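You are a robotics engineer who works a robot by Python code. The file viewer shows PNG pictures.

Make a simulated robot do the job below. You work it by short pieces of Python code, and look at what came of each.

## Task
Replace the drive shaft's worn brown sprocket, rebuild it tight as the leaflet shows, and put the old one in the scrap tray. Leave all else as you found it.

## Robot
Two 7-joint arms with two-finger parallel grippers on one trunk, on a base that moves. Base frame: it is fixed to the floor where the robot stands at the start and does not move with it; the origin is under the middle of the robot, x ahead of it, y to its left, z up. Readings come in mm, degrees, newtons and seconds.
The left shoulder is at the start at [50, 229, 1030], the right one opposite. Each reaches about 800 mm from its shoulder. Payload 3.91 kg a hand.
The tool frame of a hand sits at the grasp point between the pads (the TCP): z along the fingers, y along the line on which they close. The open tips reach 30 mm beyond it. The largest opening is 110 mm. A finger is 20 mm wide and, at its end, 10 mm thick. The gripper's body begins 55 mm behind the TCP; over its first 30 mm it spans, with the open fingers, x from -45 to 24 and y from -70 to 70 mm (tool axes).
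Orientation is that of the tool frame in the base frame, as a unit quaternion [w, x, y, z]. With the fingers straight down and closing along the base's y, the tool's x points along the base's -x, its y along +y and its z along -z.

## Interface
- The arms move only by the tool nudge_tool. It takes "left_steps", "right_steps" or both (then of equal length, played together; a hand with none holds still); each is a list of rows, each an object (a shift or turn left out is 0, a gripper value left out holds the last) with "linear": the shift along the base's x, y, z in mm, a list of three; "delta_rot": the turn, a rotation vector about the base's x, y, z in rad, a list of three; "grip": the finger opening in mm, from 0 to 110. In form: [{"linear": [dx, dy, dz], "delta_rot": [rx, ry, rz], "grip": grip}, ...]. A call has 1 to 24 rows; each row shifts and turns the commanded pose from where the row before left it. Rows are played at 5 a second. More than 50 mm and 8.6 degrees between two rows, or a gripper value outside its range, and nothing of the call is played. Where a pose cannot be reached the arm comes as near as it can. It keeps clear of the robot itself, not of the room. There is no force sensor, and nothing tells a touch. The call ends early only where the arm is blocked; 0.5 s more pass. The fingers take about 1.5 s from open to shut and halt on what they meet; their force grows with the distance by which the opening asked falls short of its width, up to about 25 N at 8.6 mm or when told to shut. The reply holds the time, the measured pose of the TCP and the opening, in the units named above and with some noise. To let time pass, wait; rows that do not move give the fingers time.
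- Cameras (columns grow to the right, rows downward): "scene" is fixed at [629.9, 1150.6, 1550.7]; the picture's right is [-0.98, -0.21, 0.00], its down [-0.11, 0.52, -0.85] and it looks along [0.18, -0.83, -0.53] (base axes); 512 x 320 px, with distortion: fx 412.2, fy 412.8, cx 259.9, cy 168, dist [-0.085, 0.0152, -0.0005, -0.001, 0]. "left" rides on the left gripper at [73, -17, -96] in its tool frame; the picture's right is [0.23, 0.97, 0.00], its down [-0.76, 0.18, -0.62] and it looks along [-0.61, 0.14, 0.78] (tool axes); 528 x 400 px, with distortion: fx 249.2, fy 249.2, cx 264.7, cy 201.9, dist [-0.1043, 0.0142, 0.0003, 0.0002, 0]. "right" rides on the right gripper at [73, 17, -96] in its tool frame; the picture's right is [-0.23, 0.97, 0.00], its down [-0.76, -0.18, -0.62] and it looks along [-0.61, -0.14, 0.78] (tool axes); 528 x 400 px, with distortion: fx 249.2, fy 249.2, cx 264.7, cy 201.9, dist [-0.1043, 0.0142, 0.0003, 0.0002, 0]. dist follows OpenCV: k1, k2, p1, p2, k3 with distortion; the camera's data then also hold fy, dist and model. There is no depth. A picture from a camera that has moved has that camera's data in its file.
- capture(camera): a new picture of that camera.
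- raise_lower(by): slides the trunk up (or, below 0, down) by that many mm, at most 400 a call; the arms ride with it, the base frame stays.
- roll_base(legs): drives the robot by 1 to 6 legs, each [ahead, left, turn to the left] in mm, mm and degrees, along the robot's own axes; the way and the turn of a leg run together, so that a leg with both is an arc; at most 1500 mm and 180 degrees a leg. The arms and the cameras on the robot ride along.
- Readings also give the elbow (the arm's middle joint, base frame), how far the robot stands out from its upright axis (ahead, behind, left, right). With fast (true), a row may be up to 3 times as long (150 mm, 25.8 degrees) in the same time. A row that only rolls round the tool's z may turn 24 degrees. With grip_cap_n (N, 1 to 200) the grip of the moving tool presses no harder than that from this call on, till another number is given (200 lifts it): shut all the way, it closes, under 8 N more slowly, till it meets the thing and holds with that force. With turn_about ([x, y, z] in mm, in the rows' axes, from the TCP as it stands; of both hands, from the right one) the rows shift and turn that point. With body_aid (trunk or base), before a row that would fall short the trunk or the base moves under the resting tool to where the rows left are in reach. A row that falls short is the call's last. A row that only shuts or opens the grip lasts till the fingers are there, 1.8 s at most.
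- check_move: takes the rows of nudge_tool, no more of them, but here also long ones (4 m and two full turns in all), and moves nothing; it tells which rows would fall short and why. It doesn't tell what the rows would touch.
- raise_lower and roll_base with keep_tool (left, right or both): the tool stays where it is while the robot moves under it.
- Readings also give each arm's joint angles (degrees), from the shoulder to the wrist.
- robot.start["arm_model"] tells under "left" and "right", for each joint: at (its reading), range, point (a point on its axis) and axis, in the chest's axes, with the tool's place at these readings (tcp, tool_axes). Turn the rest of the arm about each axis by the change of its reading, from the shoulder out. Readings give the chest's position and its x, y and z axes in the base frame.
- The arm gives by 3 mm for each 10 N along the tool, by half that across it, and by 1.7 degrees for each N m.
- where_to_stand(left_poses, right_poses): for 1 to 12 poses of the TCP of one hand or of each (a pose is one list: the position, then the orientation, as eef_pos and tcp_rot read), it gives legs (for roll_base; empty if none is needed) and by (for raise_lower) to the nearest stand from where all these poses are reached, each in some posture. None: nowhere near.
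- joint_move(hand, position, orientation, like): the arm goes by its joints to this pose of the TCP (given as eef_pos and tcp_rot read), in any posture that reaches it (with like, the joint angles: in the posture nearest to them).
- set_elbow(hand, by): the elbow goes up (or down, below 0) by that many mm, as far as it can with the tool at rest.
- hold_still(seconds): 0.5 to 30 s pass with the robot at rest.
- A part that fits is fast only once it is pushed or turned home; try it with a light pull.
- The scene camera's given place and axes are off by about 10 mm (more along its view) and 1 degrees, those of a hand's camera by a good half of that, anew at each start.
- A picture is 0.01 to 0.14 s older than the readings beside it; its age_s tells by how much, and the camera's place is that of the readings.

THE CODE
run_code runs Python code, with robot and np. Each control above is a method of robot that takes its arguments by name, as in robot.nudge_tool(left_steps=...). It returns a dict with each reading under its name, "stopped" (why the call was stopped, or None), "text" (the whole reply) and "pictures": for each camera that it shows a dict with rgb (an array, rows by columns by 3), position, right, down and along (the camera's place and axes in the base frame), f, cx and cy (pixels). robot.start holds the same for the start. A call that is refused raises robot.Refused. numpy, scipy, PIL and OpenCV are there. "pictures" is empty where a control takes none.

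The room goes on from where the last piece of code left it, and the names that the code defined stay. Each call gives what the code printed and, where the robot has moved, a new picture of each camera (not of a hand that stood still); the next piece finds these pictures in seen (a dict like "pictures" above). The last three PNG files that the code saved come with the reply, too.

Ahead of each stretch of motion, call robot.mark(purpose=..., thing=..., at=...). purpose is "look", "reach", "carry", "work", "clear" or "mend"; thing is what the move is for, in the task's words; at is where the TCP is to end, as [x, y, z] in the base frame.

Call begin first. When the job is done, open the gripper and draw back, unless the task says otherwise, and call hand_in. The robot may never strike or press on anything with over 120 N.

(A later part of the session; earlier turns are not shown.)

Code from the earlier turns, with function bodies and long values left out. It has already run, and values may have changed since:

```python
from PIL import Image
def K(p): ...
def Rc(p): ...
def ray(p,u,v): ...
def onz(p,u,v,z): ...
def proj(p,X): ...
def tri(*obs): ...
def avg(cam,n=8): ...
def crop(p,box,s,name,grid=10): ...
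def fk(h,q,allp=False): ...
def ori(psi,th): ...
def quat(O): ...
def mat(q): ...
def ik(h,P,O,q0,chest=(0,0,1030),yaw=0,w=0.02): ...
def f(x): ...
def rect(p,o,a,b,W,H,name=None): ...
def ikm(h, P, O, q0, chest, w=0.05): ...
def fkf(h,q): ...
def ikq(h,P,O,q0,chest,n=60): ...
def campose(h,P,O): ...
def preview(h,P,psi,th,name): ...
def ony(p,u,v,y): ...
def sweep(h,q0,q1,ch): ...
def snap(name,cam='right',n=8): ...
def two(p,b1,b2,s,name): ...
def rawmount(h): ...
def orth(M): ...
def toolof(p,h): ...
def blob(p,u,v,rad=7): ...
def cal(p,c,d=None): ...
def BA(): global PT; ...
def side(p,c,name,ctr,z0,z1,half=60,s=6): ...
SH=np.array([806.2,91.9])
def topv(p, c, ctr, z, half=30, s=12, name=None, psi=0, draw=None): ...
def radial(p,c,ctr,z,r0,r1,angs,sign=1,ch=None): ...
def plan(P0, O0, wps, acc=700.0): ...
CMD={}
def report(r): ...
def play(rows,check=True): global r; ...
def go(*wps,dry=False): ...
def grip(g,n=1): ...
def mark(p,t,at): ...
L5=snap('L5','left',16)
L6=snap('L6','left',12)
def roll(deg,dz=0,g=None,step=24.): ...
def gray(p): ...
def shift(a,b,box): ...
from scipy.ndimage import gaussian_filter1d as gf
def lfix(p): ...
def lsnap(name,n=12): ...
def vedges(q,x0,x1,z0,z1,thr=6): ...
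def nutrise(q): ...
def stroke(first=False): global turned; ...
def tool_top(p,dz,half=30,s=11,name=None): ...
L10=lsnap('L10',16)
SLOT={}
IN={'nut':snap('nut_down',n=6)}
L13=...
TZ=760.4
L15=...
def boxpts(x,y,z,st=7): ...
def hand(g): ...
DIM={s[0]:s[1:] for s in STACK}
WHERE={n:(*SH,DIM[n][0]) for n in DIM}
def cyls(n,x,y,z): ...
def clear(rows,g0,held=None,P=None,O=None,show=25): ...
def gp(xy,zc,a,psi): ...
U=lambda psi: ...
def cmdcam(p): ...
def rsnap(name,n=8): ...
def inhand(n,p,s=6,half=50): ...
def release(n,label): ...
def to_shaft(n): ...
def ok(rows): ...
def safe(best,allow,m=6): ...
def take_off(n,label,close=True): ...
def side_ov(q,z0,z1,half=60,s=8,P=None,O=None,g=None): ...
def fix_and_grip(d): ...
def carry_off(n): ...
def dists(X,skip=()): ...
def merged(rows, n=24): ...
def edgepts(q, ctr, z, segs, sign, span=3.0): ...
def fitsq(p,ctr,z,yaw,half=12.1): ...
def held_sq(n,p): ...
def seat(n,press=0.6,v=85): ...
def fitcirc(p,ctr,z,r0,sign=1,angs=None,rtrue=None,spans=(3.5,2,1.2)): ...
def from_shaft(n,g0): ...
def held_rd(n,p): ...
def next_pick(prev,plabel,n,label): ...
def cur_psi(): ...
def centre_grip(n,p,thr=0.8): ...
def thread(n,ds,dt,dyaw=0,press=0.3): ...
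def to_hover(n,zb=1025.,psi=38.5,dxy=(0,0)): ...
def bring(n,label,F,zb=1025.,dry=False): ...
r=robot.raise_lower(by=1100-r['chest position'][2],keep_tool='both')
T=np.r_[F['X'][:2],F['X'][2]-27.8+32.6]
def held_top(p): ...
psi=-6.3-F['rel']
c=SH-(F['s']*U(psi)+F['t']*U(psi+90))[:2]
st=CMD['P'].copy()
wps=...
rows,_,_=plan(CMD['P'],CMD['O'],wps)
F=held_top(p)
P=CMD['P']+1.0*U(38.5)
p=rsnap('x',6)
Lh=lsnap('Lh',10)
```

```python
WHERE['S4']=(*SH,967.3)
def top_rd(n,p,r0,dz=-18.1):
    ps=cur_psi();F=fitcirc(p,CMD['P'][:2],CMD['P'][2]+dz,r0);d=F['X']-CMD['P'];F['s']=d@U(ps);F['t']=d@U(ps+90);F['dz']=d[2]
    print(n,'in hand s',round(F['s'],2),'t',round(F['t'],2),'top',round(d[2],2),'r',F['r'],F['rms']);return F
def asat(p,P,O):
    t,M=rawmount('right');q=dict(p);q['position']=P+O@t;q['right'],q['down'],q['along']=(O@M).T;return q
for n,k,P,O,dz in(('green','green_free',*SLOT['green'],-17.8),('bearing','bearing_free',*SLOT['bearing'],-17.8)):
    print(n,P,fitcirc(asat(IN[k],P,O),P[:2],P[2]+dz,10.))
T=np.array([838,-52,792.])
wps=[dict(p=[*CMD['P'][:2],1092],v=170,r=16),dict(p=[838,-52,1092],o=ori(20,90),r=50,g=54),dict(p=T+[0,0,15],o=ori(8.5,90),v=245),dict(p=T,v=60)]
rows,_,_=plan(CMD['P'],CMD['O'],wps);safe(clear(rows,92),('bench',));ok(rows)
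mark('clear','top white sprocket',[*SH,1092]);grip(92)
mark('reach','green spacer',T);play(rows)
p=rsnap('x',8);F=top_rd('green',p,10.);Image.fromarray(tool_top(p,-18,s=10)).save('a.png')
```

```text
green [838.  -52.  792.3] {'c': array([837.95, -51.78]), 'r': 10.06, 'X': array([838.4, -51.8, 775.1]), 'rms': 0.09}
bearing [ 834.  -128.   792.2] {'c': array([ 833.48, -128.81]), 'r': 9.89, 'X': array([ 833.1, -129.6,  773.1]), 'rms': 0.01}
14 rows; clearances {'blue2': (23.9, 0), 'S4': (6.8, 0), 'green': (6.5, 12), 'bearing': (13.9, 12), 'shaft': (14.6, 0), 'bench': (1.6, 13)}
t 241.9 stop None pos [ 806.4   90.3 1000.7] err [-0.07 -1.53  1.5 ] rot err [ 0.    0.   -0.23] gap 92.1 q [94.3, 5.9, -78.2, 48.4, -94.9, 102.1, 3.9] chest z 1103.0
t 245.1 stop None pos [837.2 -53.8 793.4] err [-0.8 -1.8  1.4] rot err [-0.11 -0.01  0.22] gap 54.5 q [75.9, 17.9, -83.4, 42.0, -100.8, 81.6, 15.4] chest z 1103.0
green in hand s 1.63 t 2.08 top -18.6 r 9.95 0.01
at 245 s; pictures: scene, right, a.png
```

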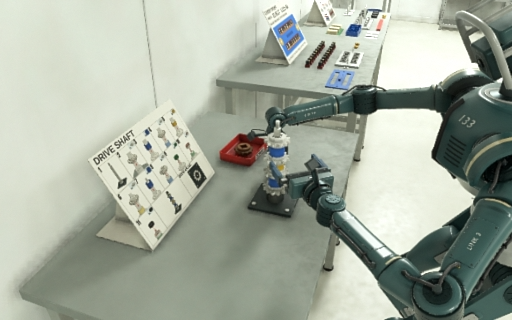

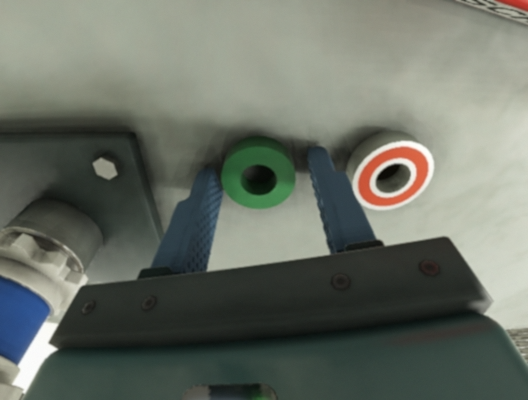

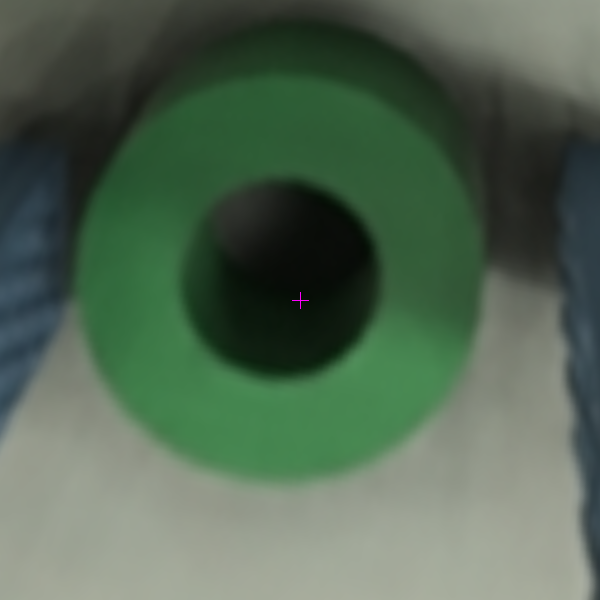

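```python
def top_centre_grip(n,F,g):
    d=F['X']-CMD['P']-0.25*U(cur_psi()+90);d[2]=np.clip(d[2]+18.1,-.6,1.5)
    play(([{'linear':d.tolist()}] if np.linalg.norm(d[:2])>1 else [])+[{'grip':float(g)}])
    return top_rd(n,rsnap('x',8),10.)
def top_bring(n,label,F,psi,zb=1026.):
    h=DIM[n][1]-DIM[n][0];hb=h-F['dz'];WHERE[n]=(*F['X'][:2],CMD['P'][2]-hb)
    c=SH-(F['s']*U(psi)+F['t']*U(psi+90))[:2];st=CMD['P'].copy();p0=cur_psi()
    wps=[dict(p=st+[0,0,50],v=120),dict(p=[st[0],st[1],1103],o=ori(p0+(psi-p0)*.5,90),v=235,r=50),dict(p=[*c,1101],o=ori(psi,90),v=200,r=18),dict(p=[*c,zb+hb],v=70)]
    rows,_,_=plan(CMD['P'],CMD['O'],wps);safe(clear(rows,r['right_finger_gap'],held=(n,WHERE[n])),('bench','load-bench'));ok(rows+[{'linear':[0,0,-30]}])
    mark('carry',label,[*SH,DIM[n][0]+hb]);play(rows);WHERE[n]=None
    p=rsnap('x',8);Lh=lsnap('Lh',12)
    Image.fromarray(np.hstack([topv(p,'right',SH,CMD['P'][2]+F['dz'],half=27,s=11,psi=psi,draw=[10,DIM[n][2]]),topv(p,'right',SH,1042.7,half=27,s=11,psi=psi,draw=[5.3])])).save('a.png')
    side(Lh,'left','b.png',SH,1000,1065,half=50,s=10);return hb,p,Lh
F=top_centre_grip('green',F,30)
off=np.array([-.8,-1.0,.6]);CMD['P']=CMD['P']+off;F['X']=F['X']+off
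hb,p,Lh=top_bring('green','green spacer',F,38.5)
```

```text
t 246.4 stop None pos [839.  -50.3 792.9] err [-0.34 -0.35  1.4 ] rot err [-0.12  0.11 -0.01] gap 38.0 q [75.9, 17.4, -83.4, 41.5, -100.8, 81.5, 15.7] chest z 1103.0
green in hand s 0.28 t 0.11 top -18.7 r 9.95 0.1
16 rows; clearances {'bearing': (22.9, 0), 'shaft': (11.3, 15), 'bench': (4.8, 0), 'load-shaft': (11.2, 15), 'load-bench': (1.9, 0)}
t 250.1 stop None pos [ 807.4   91.1 1060. ] err [ 1.35 -0.54  1.1 ] rot err [ 0.47  0.04 -0.33] gap 37.9 q [100.9, 3.0, -78.1, 41.4, -91.8, 106.2, 1.1] chest z 1103.0
at 250 s; pictures: scene, right, a.png, b.png
```

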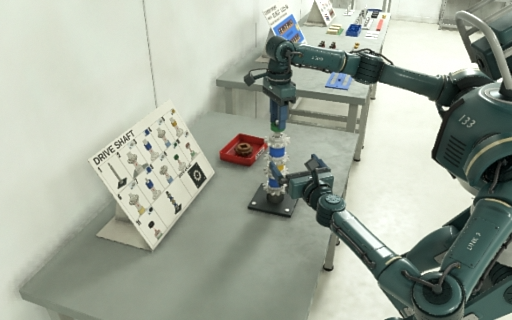

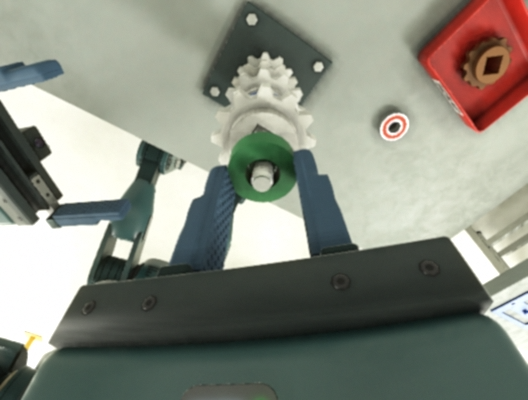

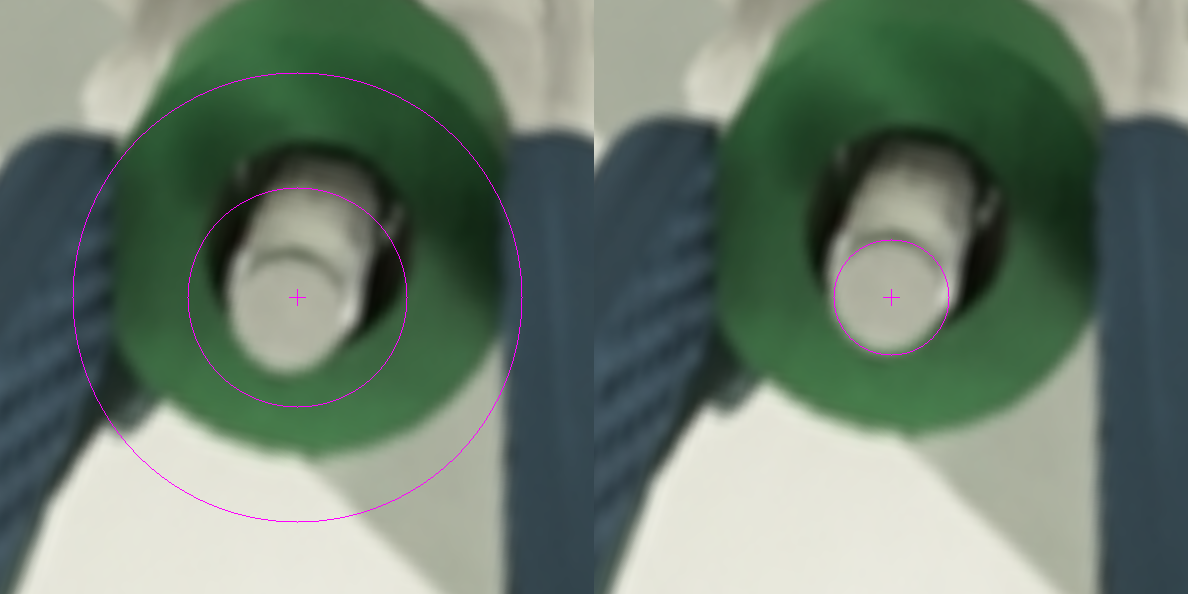

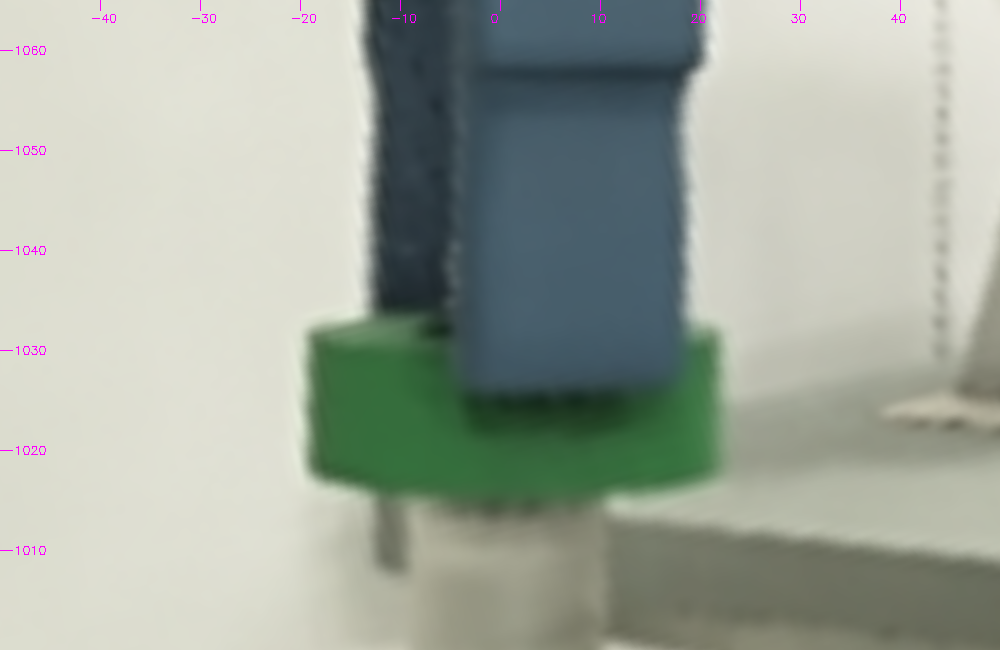

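```python
P=CMD['P']+0.55*U(38.5)
go(dict(p=P+[0,0,-3],v=15),dict(p=P+[0,0,-24.3],v=30))
p=rsnap('x',6);Lh=lsnap('Lh',10)
print(vedges(Lh,-18,-14,980,1025,12),'\n',vedges(L13,-18,-14,980,1025,12))
Image.fromarray(np.hstack([side(Lh,'left',None,SH,970,1060,half=40,s=7),side(L13,'left',None,SH,970,1060,half=40,s=7)])).save('a.png')
```

```text
t 251.2 stop None pos [ 807.6   92.1 1037. ] err [1.12 0.12 2.4 ] rot err [0.   0.   0.04] gap 37.9 q [98.6, 4.1, -78.8, 44.5, -92.4, 104.3, 2.4] chest z 1103.1
[(1010.9, -86), (991.2, 68), (984.3, -21)] 
 [(1011.1, -63), (1006.7, -38), (991.6, 65), (984.4, -23)]
at 251 s; pictures: scene, right, a.png
```

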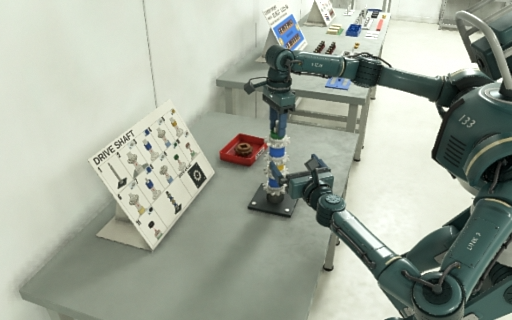

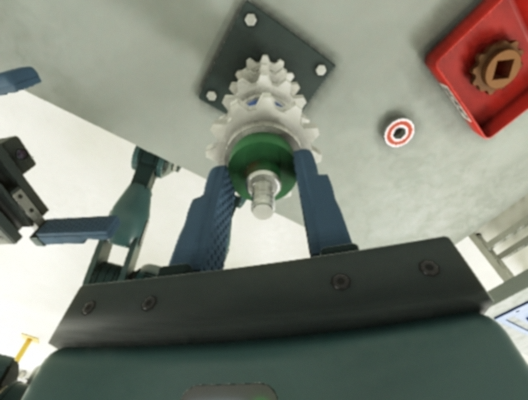

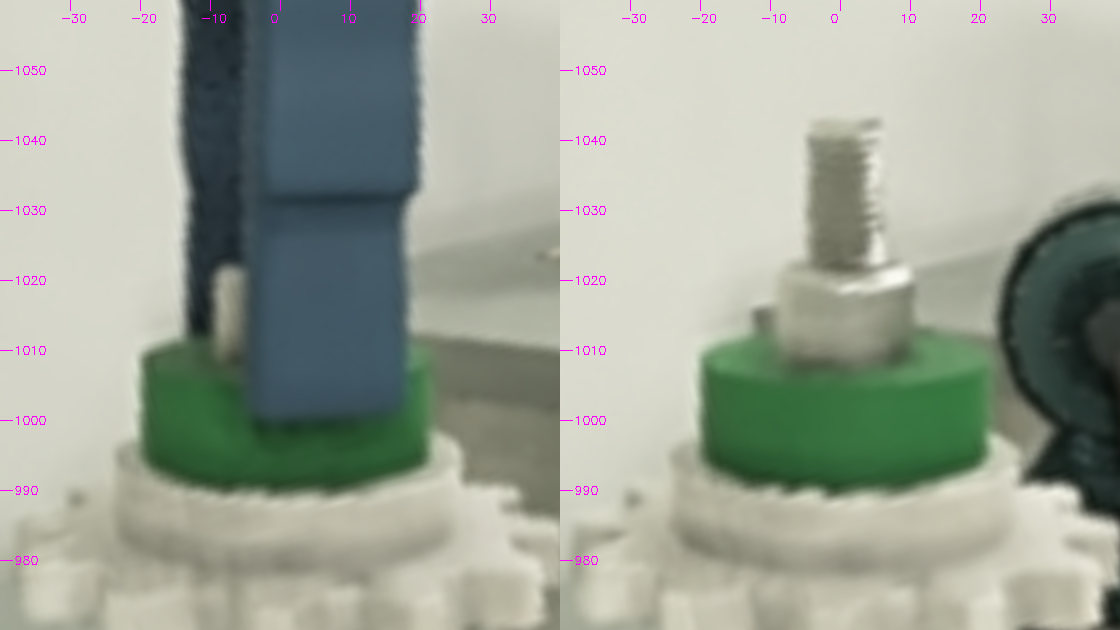

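```python
WHERE['green']=(*SH,995.1)
print(onz(cal(p,'right'),399,131.5,TZ+14.2))
T=np.array([834,-128.3,792.])
wps=[dict(p=[*CMD['P'][:2],1092],v=170,r=16),dict(p=[834,-128.3,1092],r=80,g=60,v=245),dict(p=T+[0,0,15],v=245),dict(p=T,v=60)]
rows,_,_=plan(CMD['P'],CMD['O'],wps);safe(clear(rows,54),('bench',));ok(rows)
mark('clear','green spacer',[*SH,1092]);grip(54)
mark('reach','bearing',T);play(rows)
p=rsnap('x',8);F=top_rd('bearing',p,10.);Image.fromarray(tool_top(p,-18,s=10)).save('a.png')
print(fitcirc(p,F['c'],CMD['P'][2]-18.1,19.6,sign=1),fitcirc(asat(IN['bearing'],*SLOT['bearing']),SLOT['bearing'][0][:2],SLOT['bearing'][0][2]-18.3,19.6,sign=1))
```

```text
[ 836.67 -125.46  774.6 ]
14 rows; clearances {'S4': (13.2, 0), 'green': (6.4, 0), 'bearing': (6.8, 13), 'shaft': (16.5, 2), 'bench': (1.6, 13)}
t 252.0 stop None pos [ 806.2   91.6 1034.1] err [-0.28 -0.38 -0.5 ] rot err [ 0.04 -0.11  0.04] gap 54.2 q [98.4, 4.3, -78.9, 45.0, -92.5, 104.0, 2.7] chest z 1103.0
t 255.2 stop None pos [ 834.2 -128.1  791.6] err [ 0.2  0.2 -0.4] rot err [-0.04  0.11 -0.07] gap 60.1 q [75.9, 25.7, -84.2, 43.2, -98.5, 80.5, -20.9] chest z 1103.0
bearing in hand s -1.36 t -1.22 top -19.2 r 9.91 0.03
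{'c': array([ 834.4 , -129.74]), 'r': 20.02, 'X': array([ 835.9, -129. ,  776.3]), 'rms': 0.01} {'c': array([ 833.64, -128.41]), 'r': 19.91, 'X': array([ 834.2, -127.4,  775.7]), 'rms': 0.01}
at 255 s; pictures: scene, right, a.png
```

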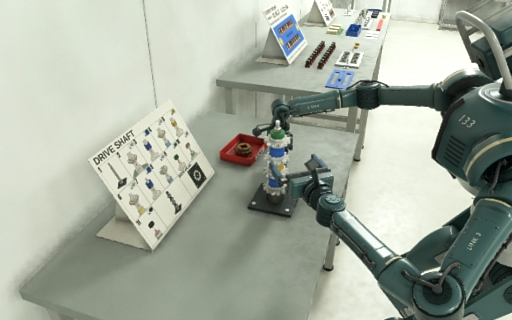

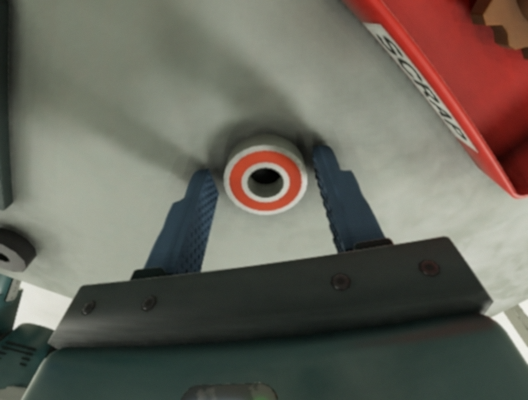

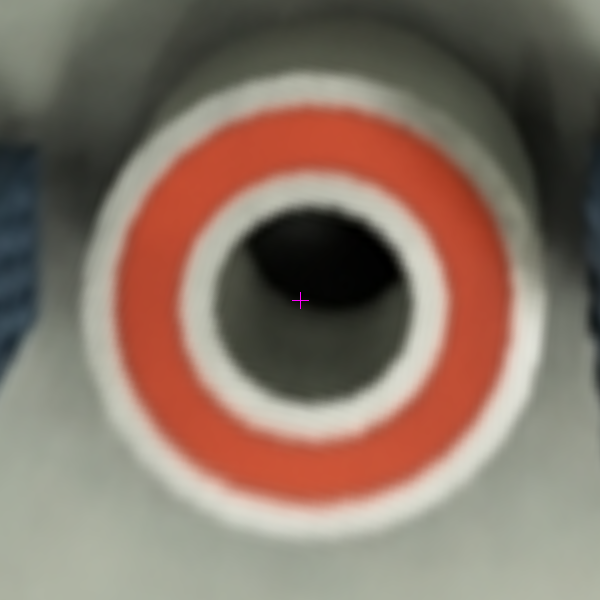

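```python
play([{'linear':(-1.45*U(128.5)-0.5*U(38.5)+[0,0,-.4]).tolist()},{'grip':26.}])
p=rsnap('x',8);F=fitcirc(p,CMD['P'][:2],CMD['P'][2]-17.6,20.);print(F)
d=np.r_[F['c'],0]-CMD['P'];F.update(s=d@U(38.5),t=d@U(128.5),dz=-17.6,X=np.r_[F['c'],CMD['P'][2]-17.6]);print(F)
hb,p,Lh=top_bring('bearing','bearing',F,38.5)
```

```text
t 256.1 stop None pos [ 834.7 -128.9  791.9] err [0.19 0.85 0.3 ] rot err [ 0.    0.   -0.07] gap 46.1 q [75.9, 25.8, -84.2, 43.0, -98.5, 80.4, -21.2] chest z 1103.0
{'c': array([ 835.09, -129.14]), 'r': 19.94, 'X': array([ 834.9, -129.2,  773.6]), 'rms': 0.01}
{'c': array([ 835.09, -129.14]), 'r': 19.94, 'X': array([ 835.09, -129.14,  774.  ]), 'rms': 0.01, 's': np.float64(0.8301305961935671), 't': np.float64(0.11406819430897008), 'dz': -17.6}
18 rows; clearances {'green': (18.7, 17), 'shaft': (14.2, 17), 'bench': (4.4, 0), 'load-green': (16.9, 17), 'load-shaft': (13.6, 17), 'load-bench': (2.6, 0)}
t 260.3 stop None pos [ 805.8   90.6 1057.7] err [ 0.18 -0.69 -0.1 ] rot err [ 0.    0.   -0.07] gap 46.1 q [101.2, 3.2, -79.0, 41.9, -91.2, 106.0, 1.2] chest z 1103.0
at 260 s; pictures: scene, right, a.png, b.png
```

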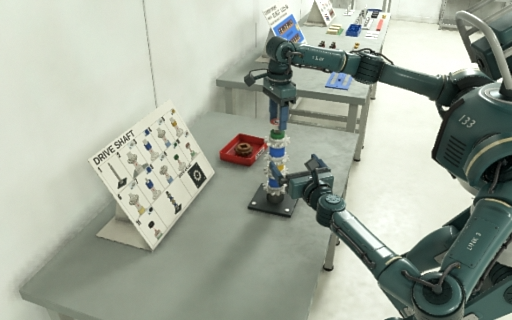

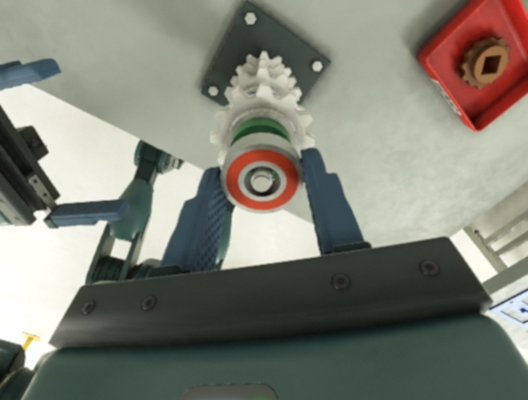

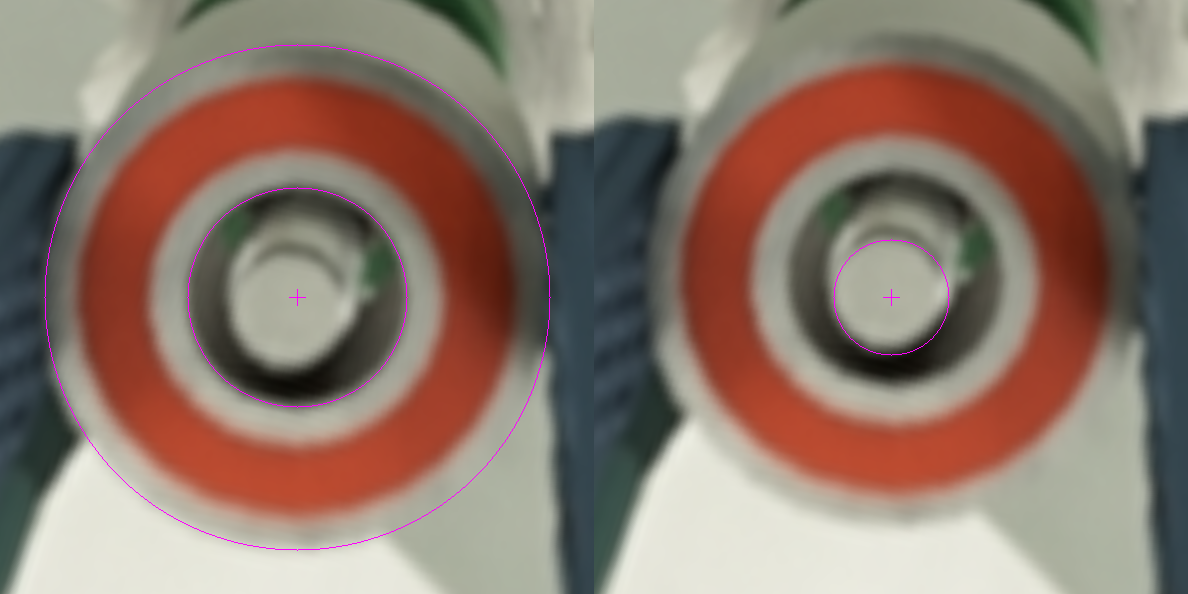

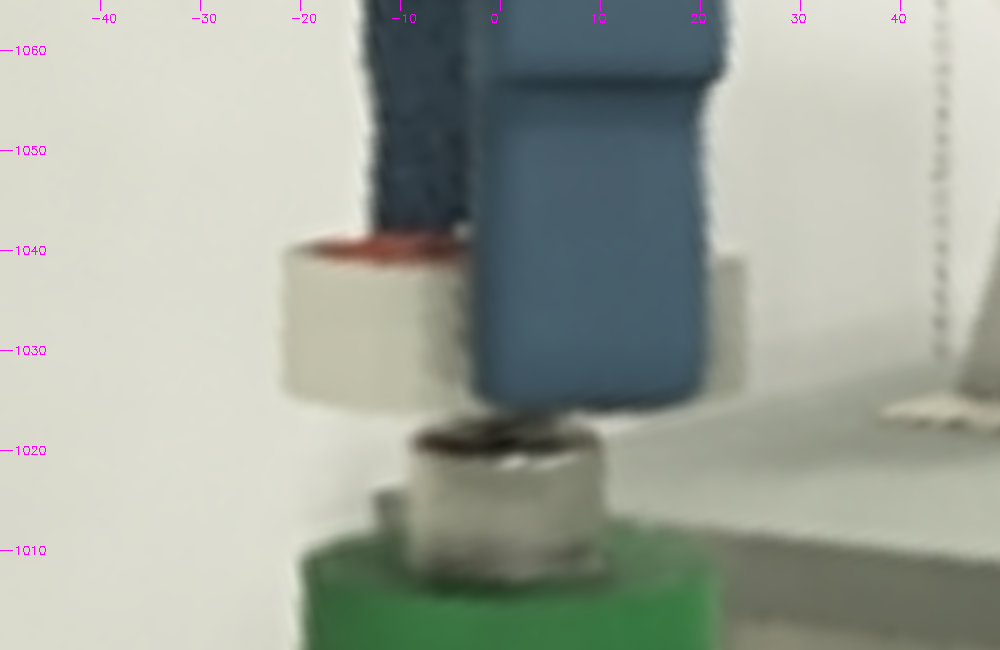

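```python
P=CMD['P']+0.55*U(38.5)
go(dict(p=P+[0,0,-2],v=12),dict(p=[P[0],P[1],1040.0],v=22))
p=rsnap('x',6);Lh=lsnap('Lh',10)
print(vedges(Lh,-18,-14,995,1035,12),'\n',vedges(L10,-18,-14,995,1035,12))
Image.fromarray(np.hstack([side(Lh,'left',None,SH,980,1060,half=40,s=7),side(L10,'left',None,SH,980,1060,half=40,s=7)])).save('a.png')
```

```text
t 261.6 stop None pos [ 807.9   91.  1041. ] err [ 1.85 -0.64  1.  ] rot err [ 0.    0.   -0.07] gap 46.1 q [99.4, 4.0, -79.5, 43.8, -91.6, 104.4, 2.1] chest z 1103.1
[(1024.7, -130), (1021.2, 92), (1005.8, -111)] 
 [(1024.8, -106), (1021.1, 66), (1005.8, -120)]
at 262 s; pictures: scene, right, a.png
```

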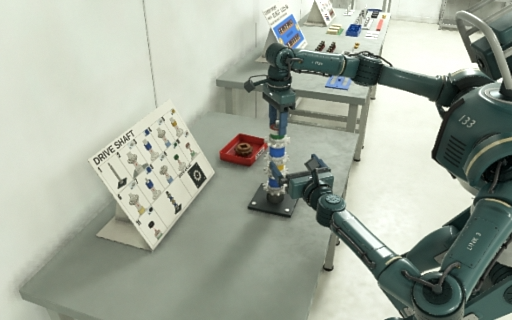

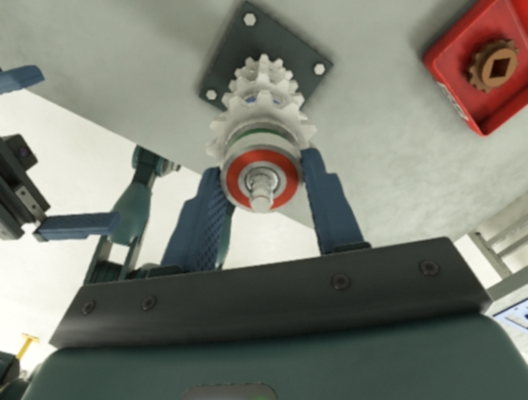

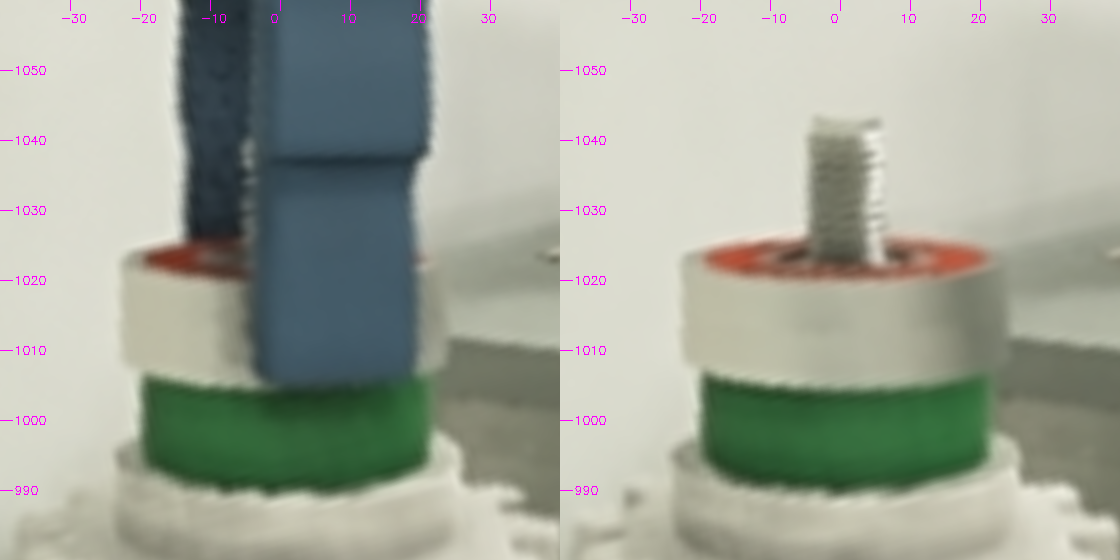

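```python
WHERE['bearing']=(*SH,1009.3)
T=np.array([678,38,792.])
wps=[dict(p=[*CMD['P'][:2],1092],v=170,r=16),dict(p=[678,30,1092],o=ori(66,90),r=50,g=54,v=235),dict(p=T+[0,0,15],o=ori(118.5,90),v=235),dict(p=T,v=60)]
rows,_,_=plan(CMD['P'],CMD['O'],wps);safe(clear(rows,60,show=45),('bench',));ok(rows)
mark('clear','bearing',[*SH,1092]);grip(60)
mark('reach','black nut',T);play(rows)
p=rsnap('x',10)
Image.fromarray(np.clip(np.hstack([tool_top(p,-14.3,s=10),tool_top(IN['nut'],-14.3,s=10)]).astype(float)*2.2,0,255).astype(np.uint8)).save('a.png')
```

```text
15 rows; clearances {'S2': (29.5, 14), 'S3': (29.5, 13), 'blue2': (44.3, 10), 'S4': (18.8, 0), 'green': (10.1, 0), 'bearing': (6.9, 0), 'nut': (6.0, 14), 'new': (42.4, 14), 'shaft': (19.9, 0), 'plate': (15.3, 13), 'bench': (1.6, 14), 'left hand': (37.2, 11)}
t 262.2 stop None pos [ 806.1   91.8 1041.5] err [0.05 0.16 1.5 ] rot err [ 0.    0.   -0.07] gap 60.3 q [99.3, 4.0, -79.5, 44.0, -91.6, 104.3, 2.2] chest z 1103.0
t 265.6 stop None pos [679.2  37.3 793.9] err [ 1.2 -0.7  1.9] rot err [ 0.06  0.1  -0.09] gap 54.4 q [80.7, 30.3, -99.0, 94.1, -99.1, 77.1, -52.9] chest z 1101.2
at 266 s; pictures: scene, right, a.png
```

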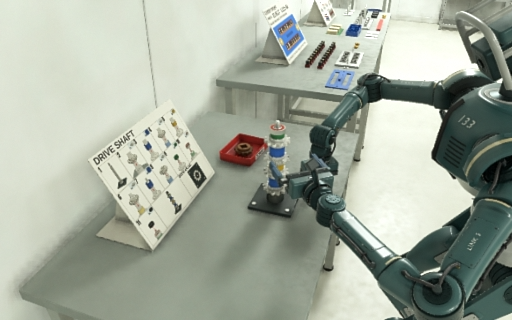

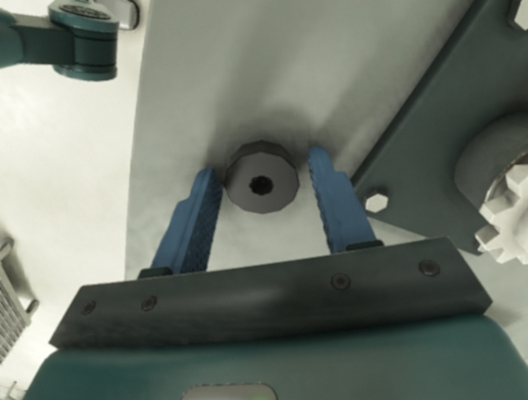

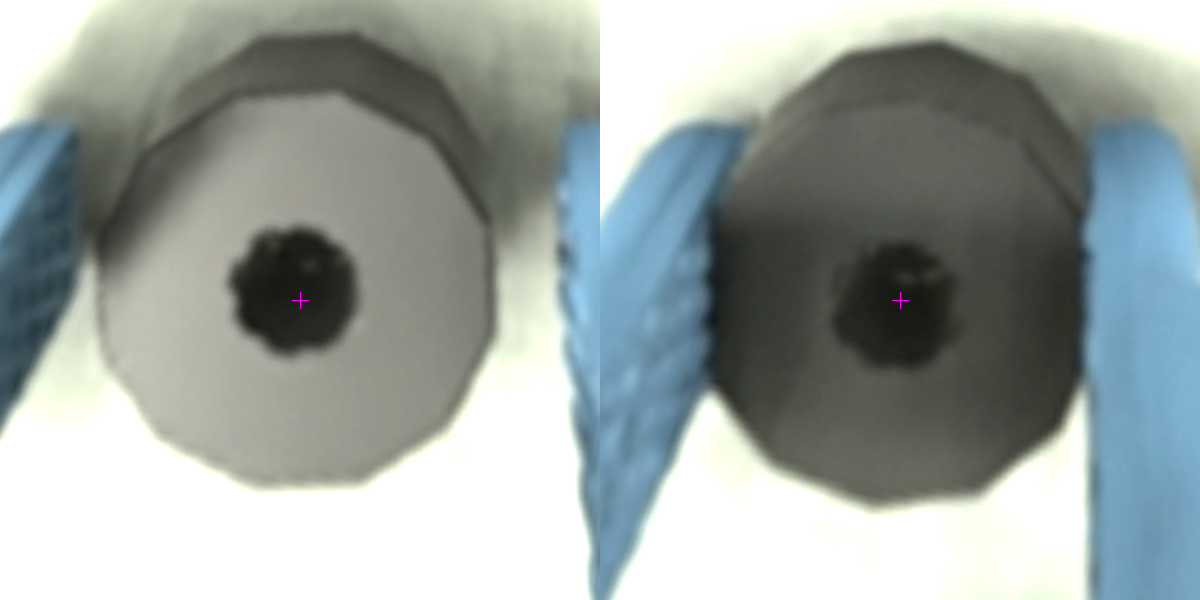

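```python
play([{'linear':[0,0,-1.0]},{'grip':20.}])
p=rsnap('x',10)
def nutfit(p,dz=-14.3):
    # outline of the nut's top on the side away from the camera, and its hole
    ps=cur_psi();a=fitcirc(p,CMD['P'][:2],CMD['P'][2]+dz,6.2,sign=1,spans=(2.5,1.5));b=fitcirc(p,CMD['P'][:2],CMD['P'][2]+dz,20.2,sign=0,angs=ps+np.arange(125,236,3.),spans=(2.5,1.5))
    for F in(a,b):
        d=np.r_[F['c'],0]-CMD['P'];F['s']=round(d@U(ps),2);F['t']=round(d@U(ps+90),2)
    print('hole',a['s'],a['t'],a['r'],'outline',b['s'],b['t'],b['r']);return a,b
a,b=nutfit(p);V0=tool_top(p,-14.3,s=10)
psi=200.;hb=32.8;WHERE['nut']=(678,38,CMD['P'][2]-hb)
c=SH-(a['s']*U(psi)+a['t']*U(psi+90))[:2];st=CMD['P'].copy()
wps=[dict(p=st+[0,0,45],v=110,o=ori(128,90)),dict(p=[678,38,1103],o=ori(172,90),v=200,r=50),dict(p=[*c,1101],o=ori(psi,90),v=200,r=16),dict(p=[*c,1047+hb],v=60)]
rows,_,_=plan(CMD['P'],CMD['O'],wps);safe(clear(rows,40,held=('nut',WHERE['nut']),show=40),('bench','load-bench'));ok(rows)
mark('carry','black nut',[*SH,1063]);play(rows);WHERE['nut']=None
p=rsnap('x',10);Lh=lsnap('Lh',16);a,b=nutfit(p)
Image.fromarray(np.clip(np.hstack([V0,tool_top(p,-14.3,s=10)]).astype(float)*1.8,0,255).astype(np.uint8)).save('a.png')
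side(Lh,'left','b.png',SH,1005,1075,half=45,s=11)
topv(p,'right',SH,1023.5,half=45,s=9,psi=psi,draw=[20,23],name='c.png');
```

```text
t 266.3 stop None pos [678.4  38.1 792.1] err [0.4 0.1 1.1] rot err [ 0.1  -0.06 -0.09] gap 39.9 q [80.6, 30.3, -99.1, 94.1, -99.2, 77.0, -52.9] chest z 1101.2
hole 0.39 0.51 6.33 outline 0.93 0.36 20.7
16 rows; clearances {'S2': (27.2, 1), 'S3': (26.1, 3), 'S4': (26.1, 3), 'bearing': (26.3, 15), 'shaft': (15.1, 15), 'plate': (21.3, 0), 'bench': (3.7, 0), 'load-green': (37.7, 15), 'load-bearing': (23.5, 15), 'load-shaft': (14.9, 15), 'load-plate': (31.4, 1), 'load-bench': (0.9, 0)}
t 270.0 stop None pos [ 807.3   92.9 1078.7] err [ 0.91  0.39 -1.1 ] rot err [-0.15  0.21  0.04] gap 38.1 q [107.8, 0.7, -91.4, 36.1, -78.4, 103.8, -163.4] chest z 1100.9
hole 1.31 0.12 6.08 outline 1.81 -0.03 19.94
at 270 s; pictures: scene, right, a.png, b.png, c.png
```

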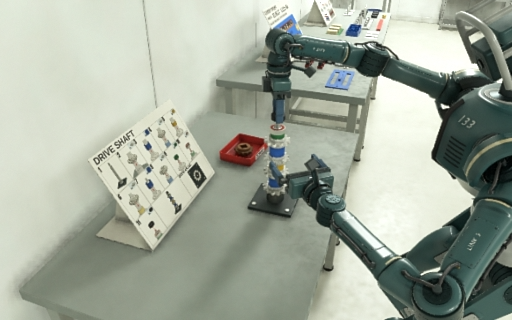

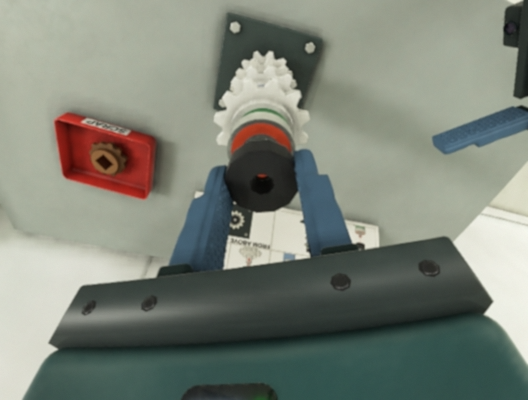

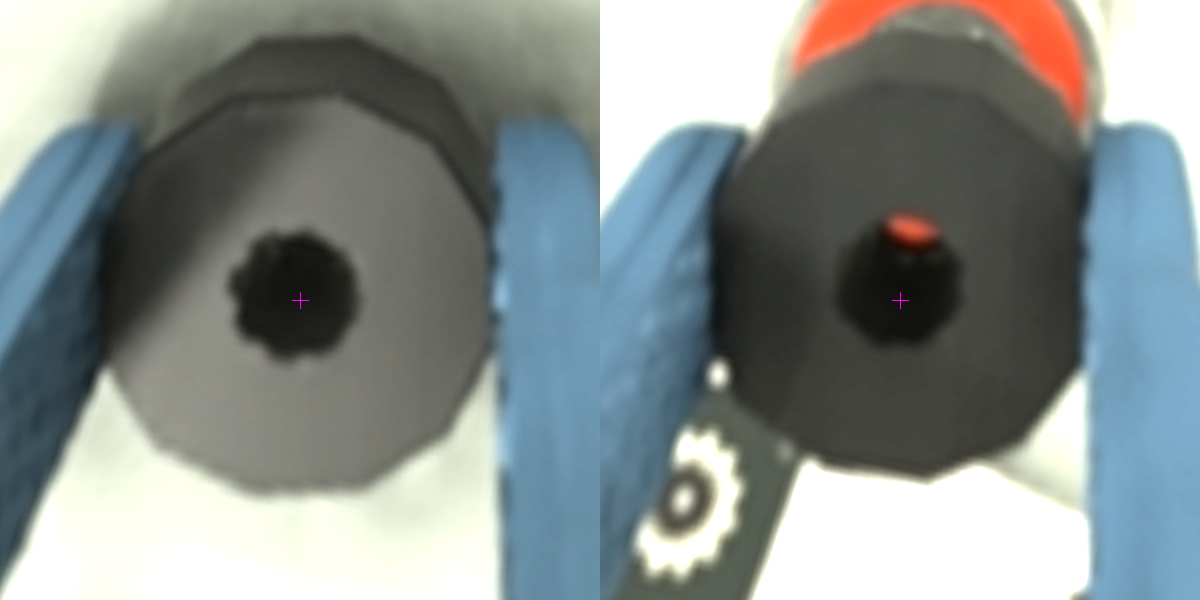

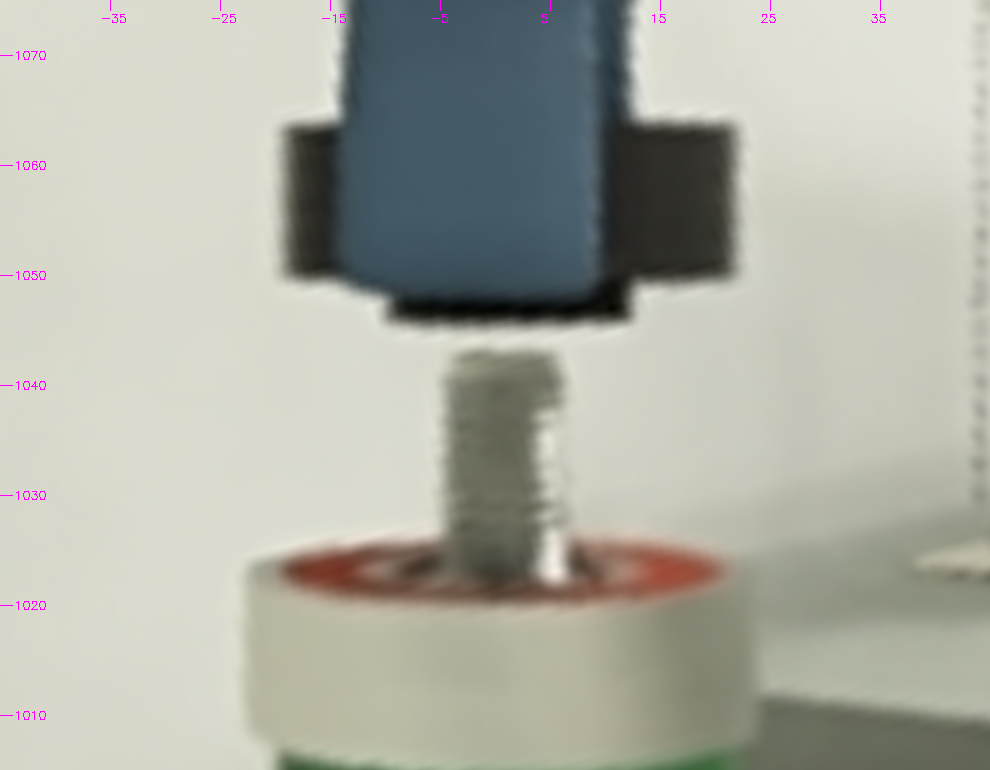

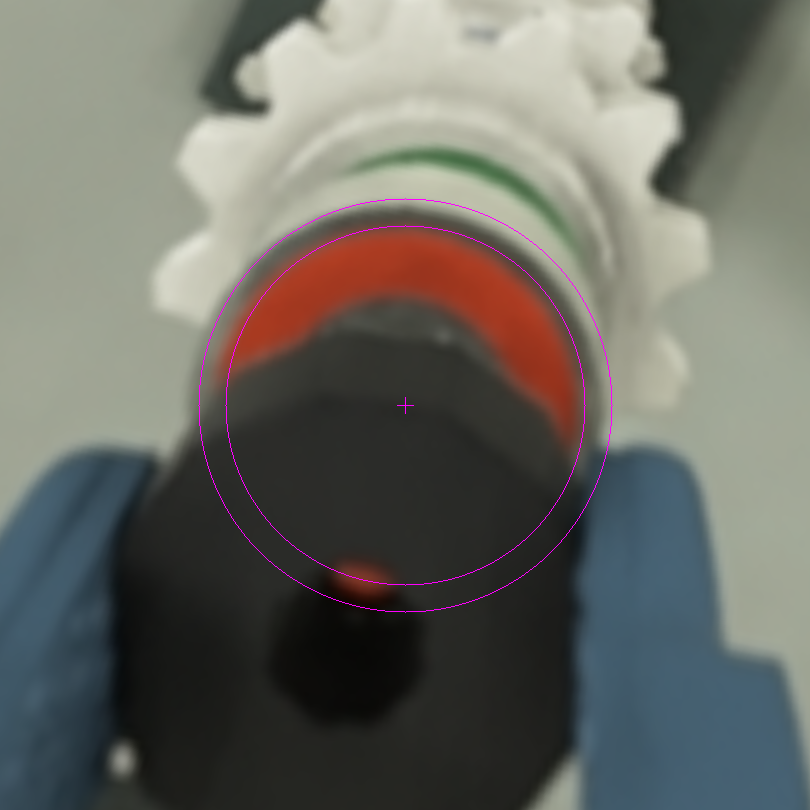

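```python
red=lambda im: im[...,0]-im[...,1]
ps=cur_psi()
Fb=fitcirc(p,SH,1023.5,20.,sign=red,angs=ps+np.arange(-85,76,4.),spans=(3,1.5));print(Fb)
dzn=1063.7-CMD['P'][2]
a,b=nutfit(p,dzn)
dB=np.r_[Fb['c'],0]-CMD['P'];print('bearing s,t',dB@U(ps),dB@U(ps+90),'dz nut',dzn)
def hedges(q,z0,z1,thr=15):
    im=side(q,'left',None,SH,z0,z1,half=40,s=10).astype(float);g=im.mean(0)
    d=np.linalg.norm(gf(g,4,axis=0,order=1),axis=1)*10;sg=np.sign(gf(g.mean(1),4,order=1))
    return [(round(i/10-40,1),int(d[i]*sg[i])) for i in range(3,len(d)-3) if d[i]>thr and d[i]>=d[i-1] and d[i]>d[i+1]]
print('nut',hedges(Lh,1052,1061),'\nneck',hedges(Lh,1046.3,1047.5),'\nstud',hedges(Lh,1030,1040),'\nat start nut',hedges(lfix(L5),1030,1039),'\nbearing now',hedges(Lh,1010,1019),'then',hedges(lfix(L5),1010,1019))
```

```text
{'c': array([807.22,  91.16]), 'r': 20.24, 'X': array([ 806.3,   91.1, 1025.3]), 'rms': 0.05}
hole 0.06 0.43 6.16 outline 0.53 0.2 20.2
bearing s,t -0.31539156714056954 1.554233085573738 dz nut -16.09999999999991
nut [(-19.1, -123), (-14.4, 39), (9.5, -63), (21.7, 129)] 
neck [(-30.4, -31), (-29.6, 31), (-20.4, -31), (-19.6, 31), (-9.7, -162), (-0.4, 46), (0.4, -46), (9.6, 45), (10.4, -46), (12.3, 172), (19.6, -30), (20.4, 30), (29.6, -30), (30.4, 30)] 
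stud [(-4.5, -94), (3.9, 78), (6.5, 22)] 
at start nut [(-19.5, -143), (10.5, -15), (21.2, 123)] 
bearing now [(-22.8, -41), (23.5, 16)] then [(-22.7, -42)]
at 270 s; pictures: none, as the robot has not moved
```

```python
P=CMD['P']+1.15*U(290)+0.55*U(20)
go(dict(p=P+[0,0,-1.5],v=8),dict(p=P+[0,0,-9],v=14))
Lh=lsnap('Lh',10);p=rsnap('x',6);print(nutrise(Lh),'expected',CMD['P'][2]-1057.8,hedges(Lh,1043,1052))
side(Lh,'left','b.png',SH,1005,1075,half=45,s=9);
```

```text
t 271.4 stop None pos [ 806.6   91.3 1070.3] err [-0.7  -0.32 -0.5 ] rot err [-0.15  0.21  0.04] gap 38.1 q [107.0, 1.4, -91.6, 37.4, -78.6, 102.9, -162.9] chest z 1100.9
[13.8, 13.7] expected 13.0 [(-19.5, -122), (-14.8, 35), (8.7, -57), (21.2, 111)]
at 271 s; pictures: scene, right, b.png
```

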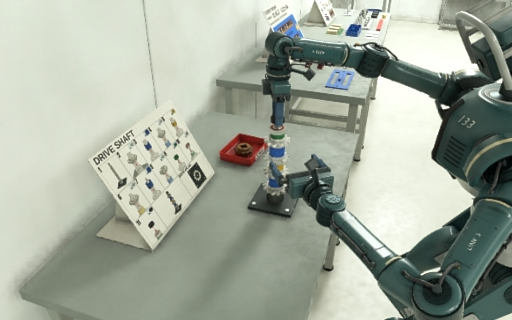

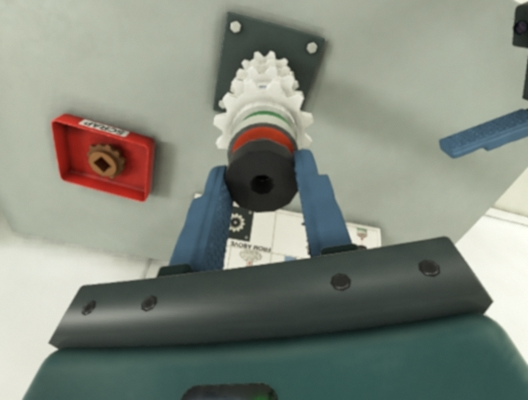

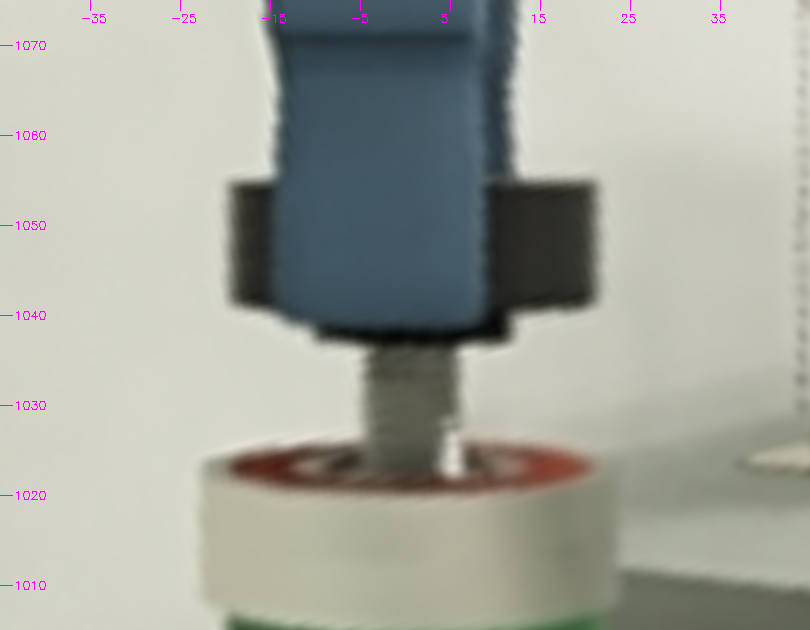

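```python
mark('work','black nut: screw down',[*SH,1057])
go(dict(p=[*CMD['P'][:2],1061.4],v=16))
Lh=lsnap('Lh',8);print('rise on the thread start',nutrise(Lh))
play(roll(-48,-0.25,step=12)+roll(-277,-1.45))
Lh=lsnap('Lh',10);print(vedges(Lh,-12,-8,1020,1060,20),vedges(Lh,-17,-13,1020,1060,20));print(vedges(lfix(L6),-12,-8,1020,1060,20),vedges(lfix(L6),-17,-13,1020,1060,20))
Image.fromarray(np.hstack([side(Lh,'left',None,SH,1000,1070,half=40,s=7),side(lfix(L6),'left',None,SH,1000,1070,half=40,s=7)])).save('a.png')
```

```text
t 272.5 stop None pos [ 809.4   91.2 1064. ] err [ 2.1  -0.42  2.6 ] rot err [-0.02  0.11  0.04] gap 38.1 q [106.3, 2.2, -91.6, 39.0, -78.8, 102.0, -162.2] chest z 1101.0
rise on the thread start [5.2, 5.2]
t 276.2 stop None pos [ 808.2   92.  1061.7] err [0.9  0.38 2.  ] rot err [0.   0.   0.18] gap 38.1 q [111.5, 1.5, -107.4, 39.6, -63.6, 96.4, 161.2] chest z 1101.4
[(1058.7, 27), (1057.7, -30), (1046.3, 28), (1044.6, -42), (1030.1, 55), (1027.5, 129), (1025.4, -179), (1023.7, 22), (1022.3, -36), (1020.7, 103)] [(1044.9, -35), (1030.5, 167), (1024.9, -179), (1021.0, 125)]
[(1058.7, 25), (1057.7, -27), (1042.9, 20), (1041.0, -37), (1026.7, 57), (1025.3, -72), (1023.7, 28), (1022.5, -26), (1020.8, 127)] [(1041.5, -20), (1026.9, 176), (1025.0, -185), (1021.1, 127)]
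at 276 s; pictures: scene, right, a.png
```

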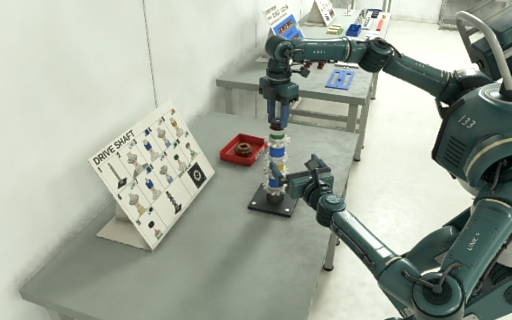

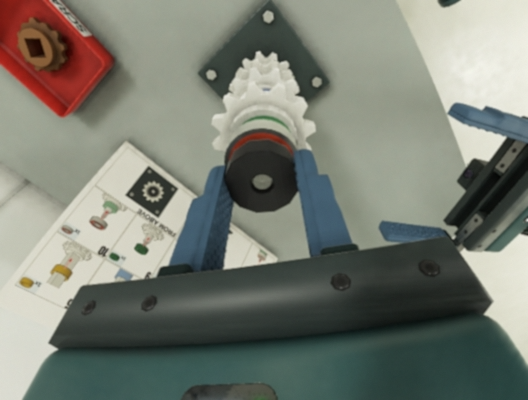

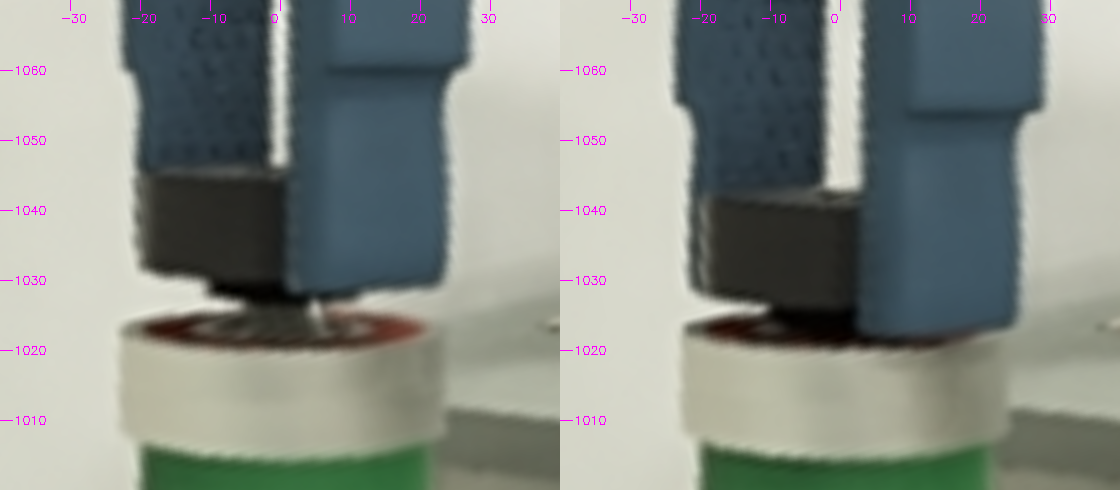

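```python
def rise2(q):
    e=[(abs(s),z) for z,s in vedges(q,-17,-13,1025.6,1040,20) if s>0];return round(max(e)[1]-1026.9,2)
rho=3.6
for k in range(2):
    play([{'grip':50.}]+roll(325,1056.3+rho-CMD['P'][2])+[{'grip':0.}])
    play(roll(-325,-325/360*1.75))
    Lh=lsnap('Lh',10);new=rise2(Lh);print('rise',rho,'->',new)
    if abs(rho-new-1.58)>0.5: rho=new;break
    rho=new
Image.fromarray(np.hstack([side(Lh,'left',None,SH,1000,1070,half=40,s=7),side(lfix(L6),'left',None,SH,1000,1070,half=40,s=7)])).save('a.png')
```

```text
t 280.3 stop None pos [ 807.4   91.5 1060.7] err [ 0.1  -0.12  0.8 ] rot err [0.21 0.15 0.15] gap 39.9 q [105.9, 2.6, -91.2, 39.8, -79.0, 101.7, -162.0] chest z 1101.3
t 283.7 stop None pos [ 807.4   91.4 1059.5] err [ 0.1  -0.22  1.18] rot err [0.15 0.21 0.03] gap 39.9 q [111.5, 1.7, -107.9, 40.1, -63.2, 95.9, 161.4] chest z 1101.5
rise 3.6 -> 1.9
t 288.3 stop None pos [ 807.6   90.9 1059.2] err [ 0.3  -0.72  1.  ] rot err [ 0.25 -0.07  0.15] gap 40.8 q [104.9, 2.9, -89.2, 40.4, -81.1, 102.1, -161.5] chest z 1101.5
t 291.6 stop None pos [ 807.5   91.7 1057.3] err [0.2  0.08 0.68] rot err [ 0.05  0.15 -0.38] gap 40.8 q [111.2, 1.7, -107.9, 40.3, -63.3, 95.6, 161.9] chest z 1101.8
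rise 1.9 -> 0.4
at 292 s; pictures: scene, right, a.png
```

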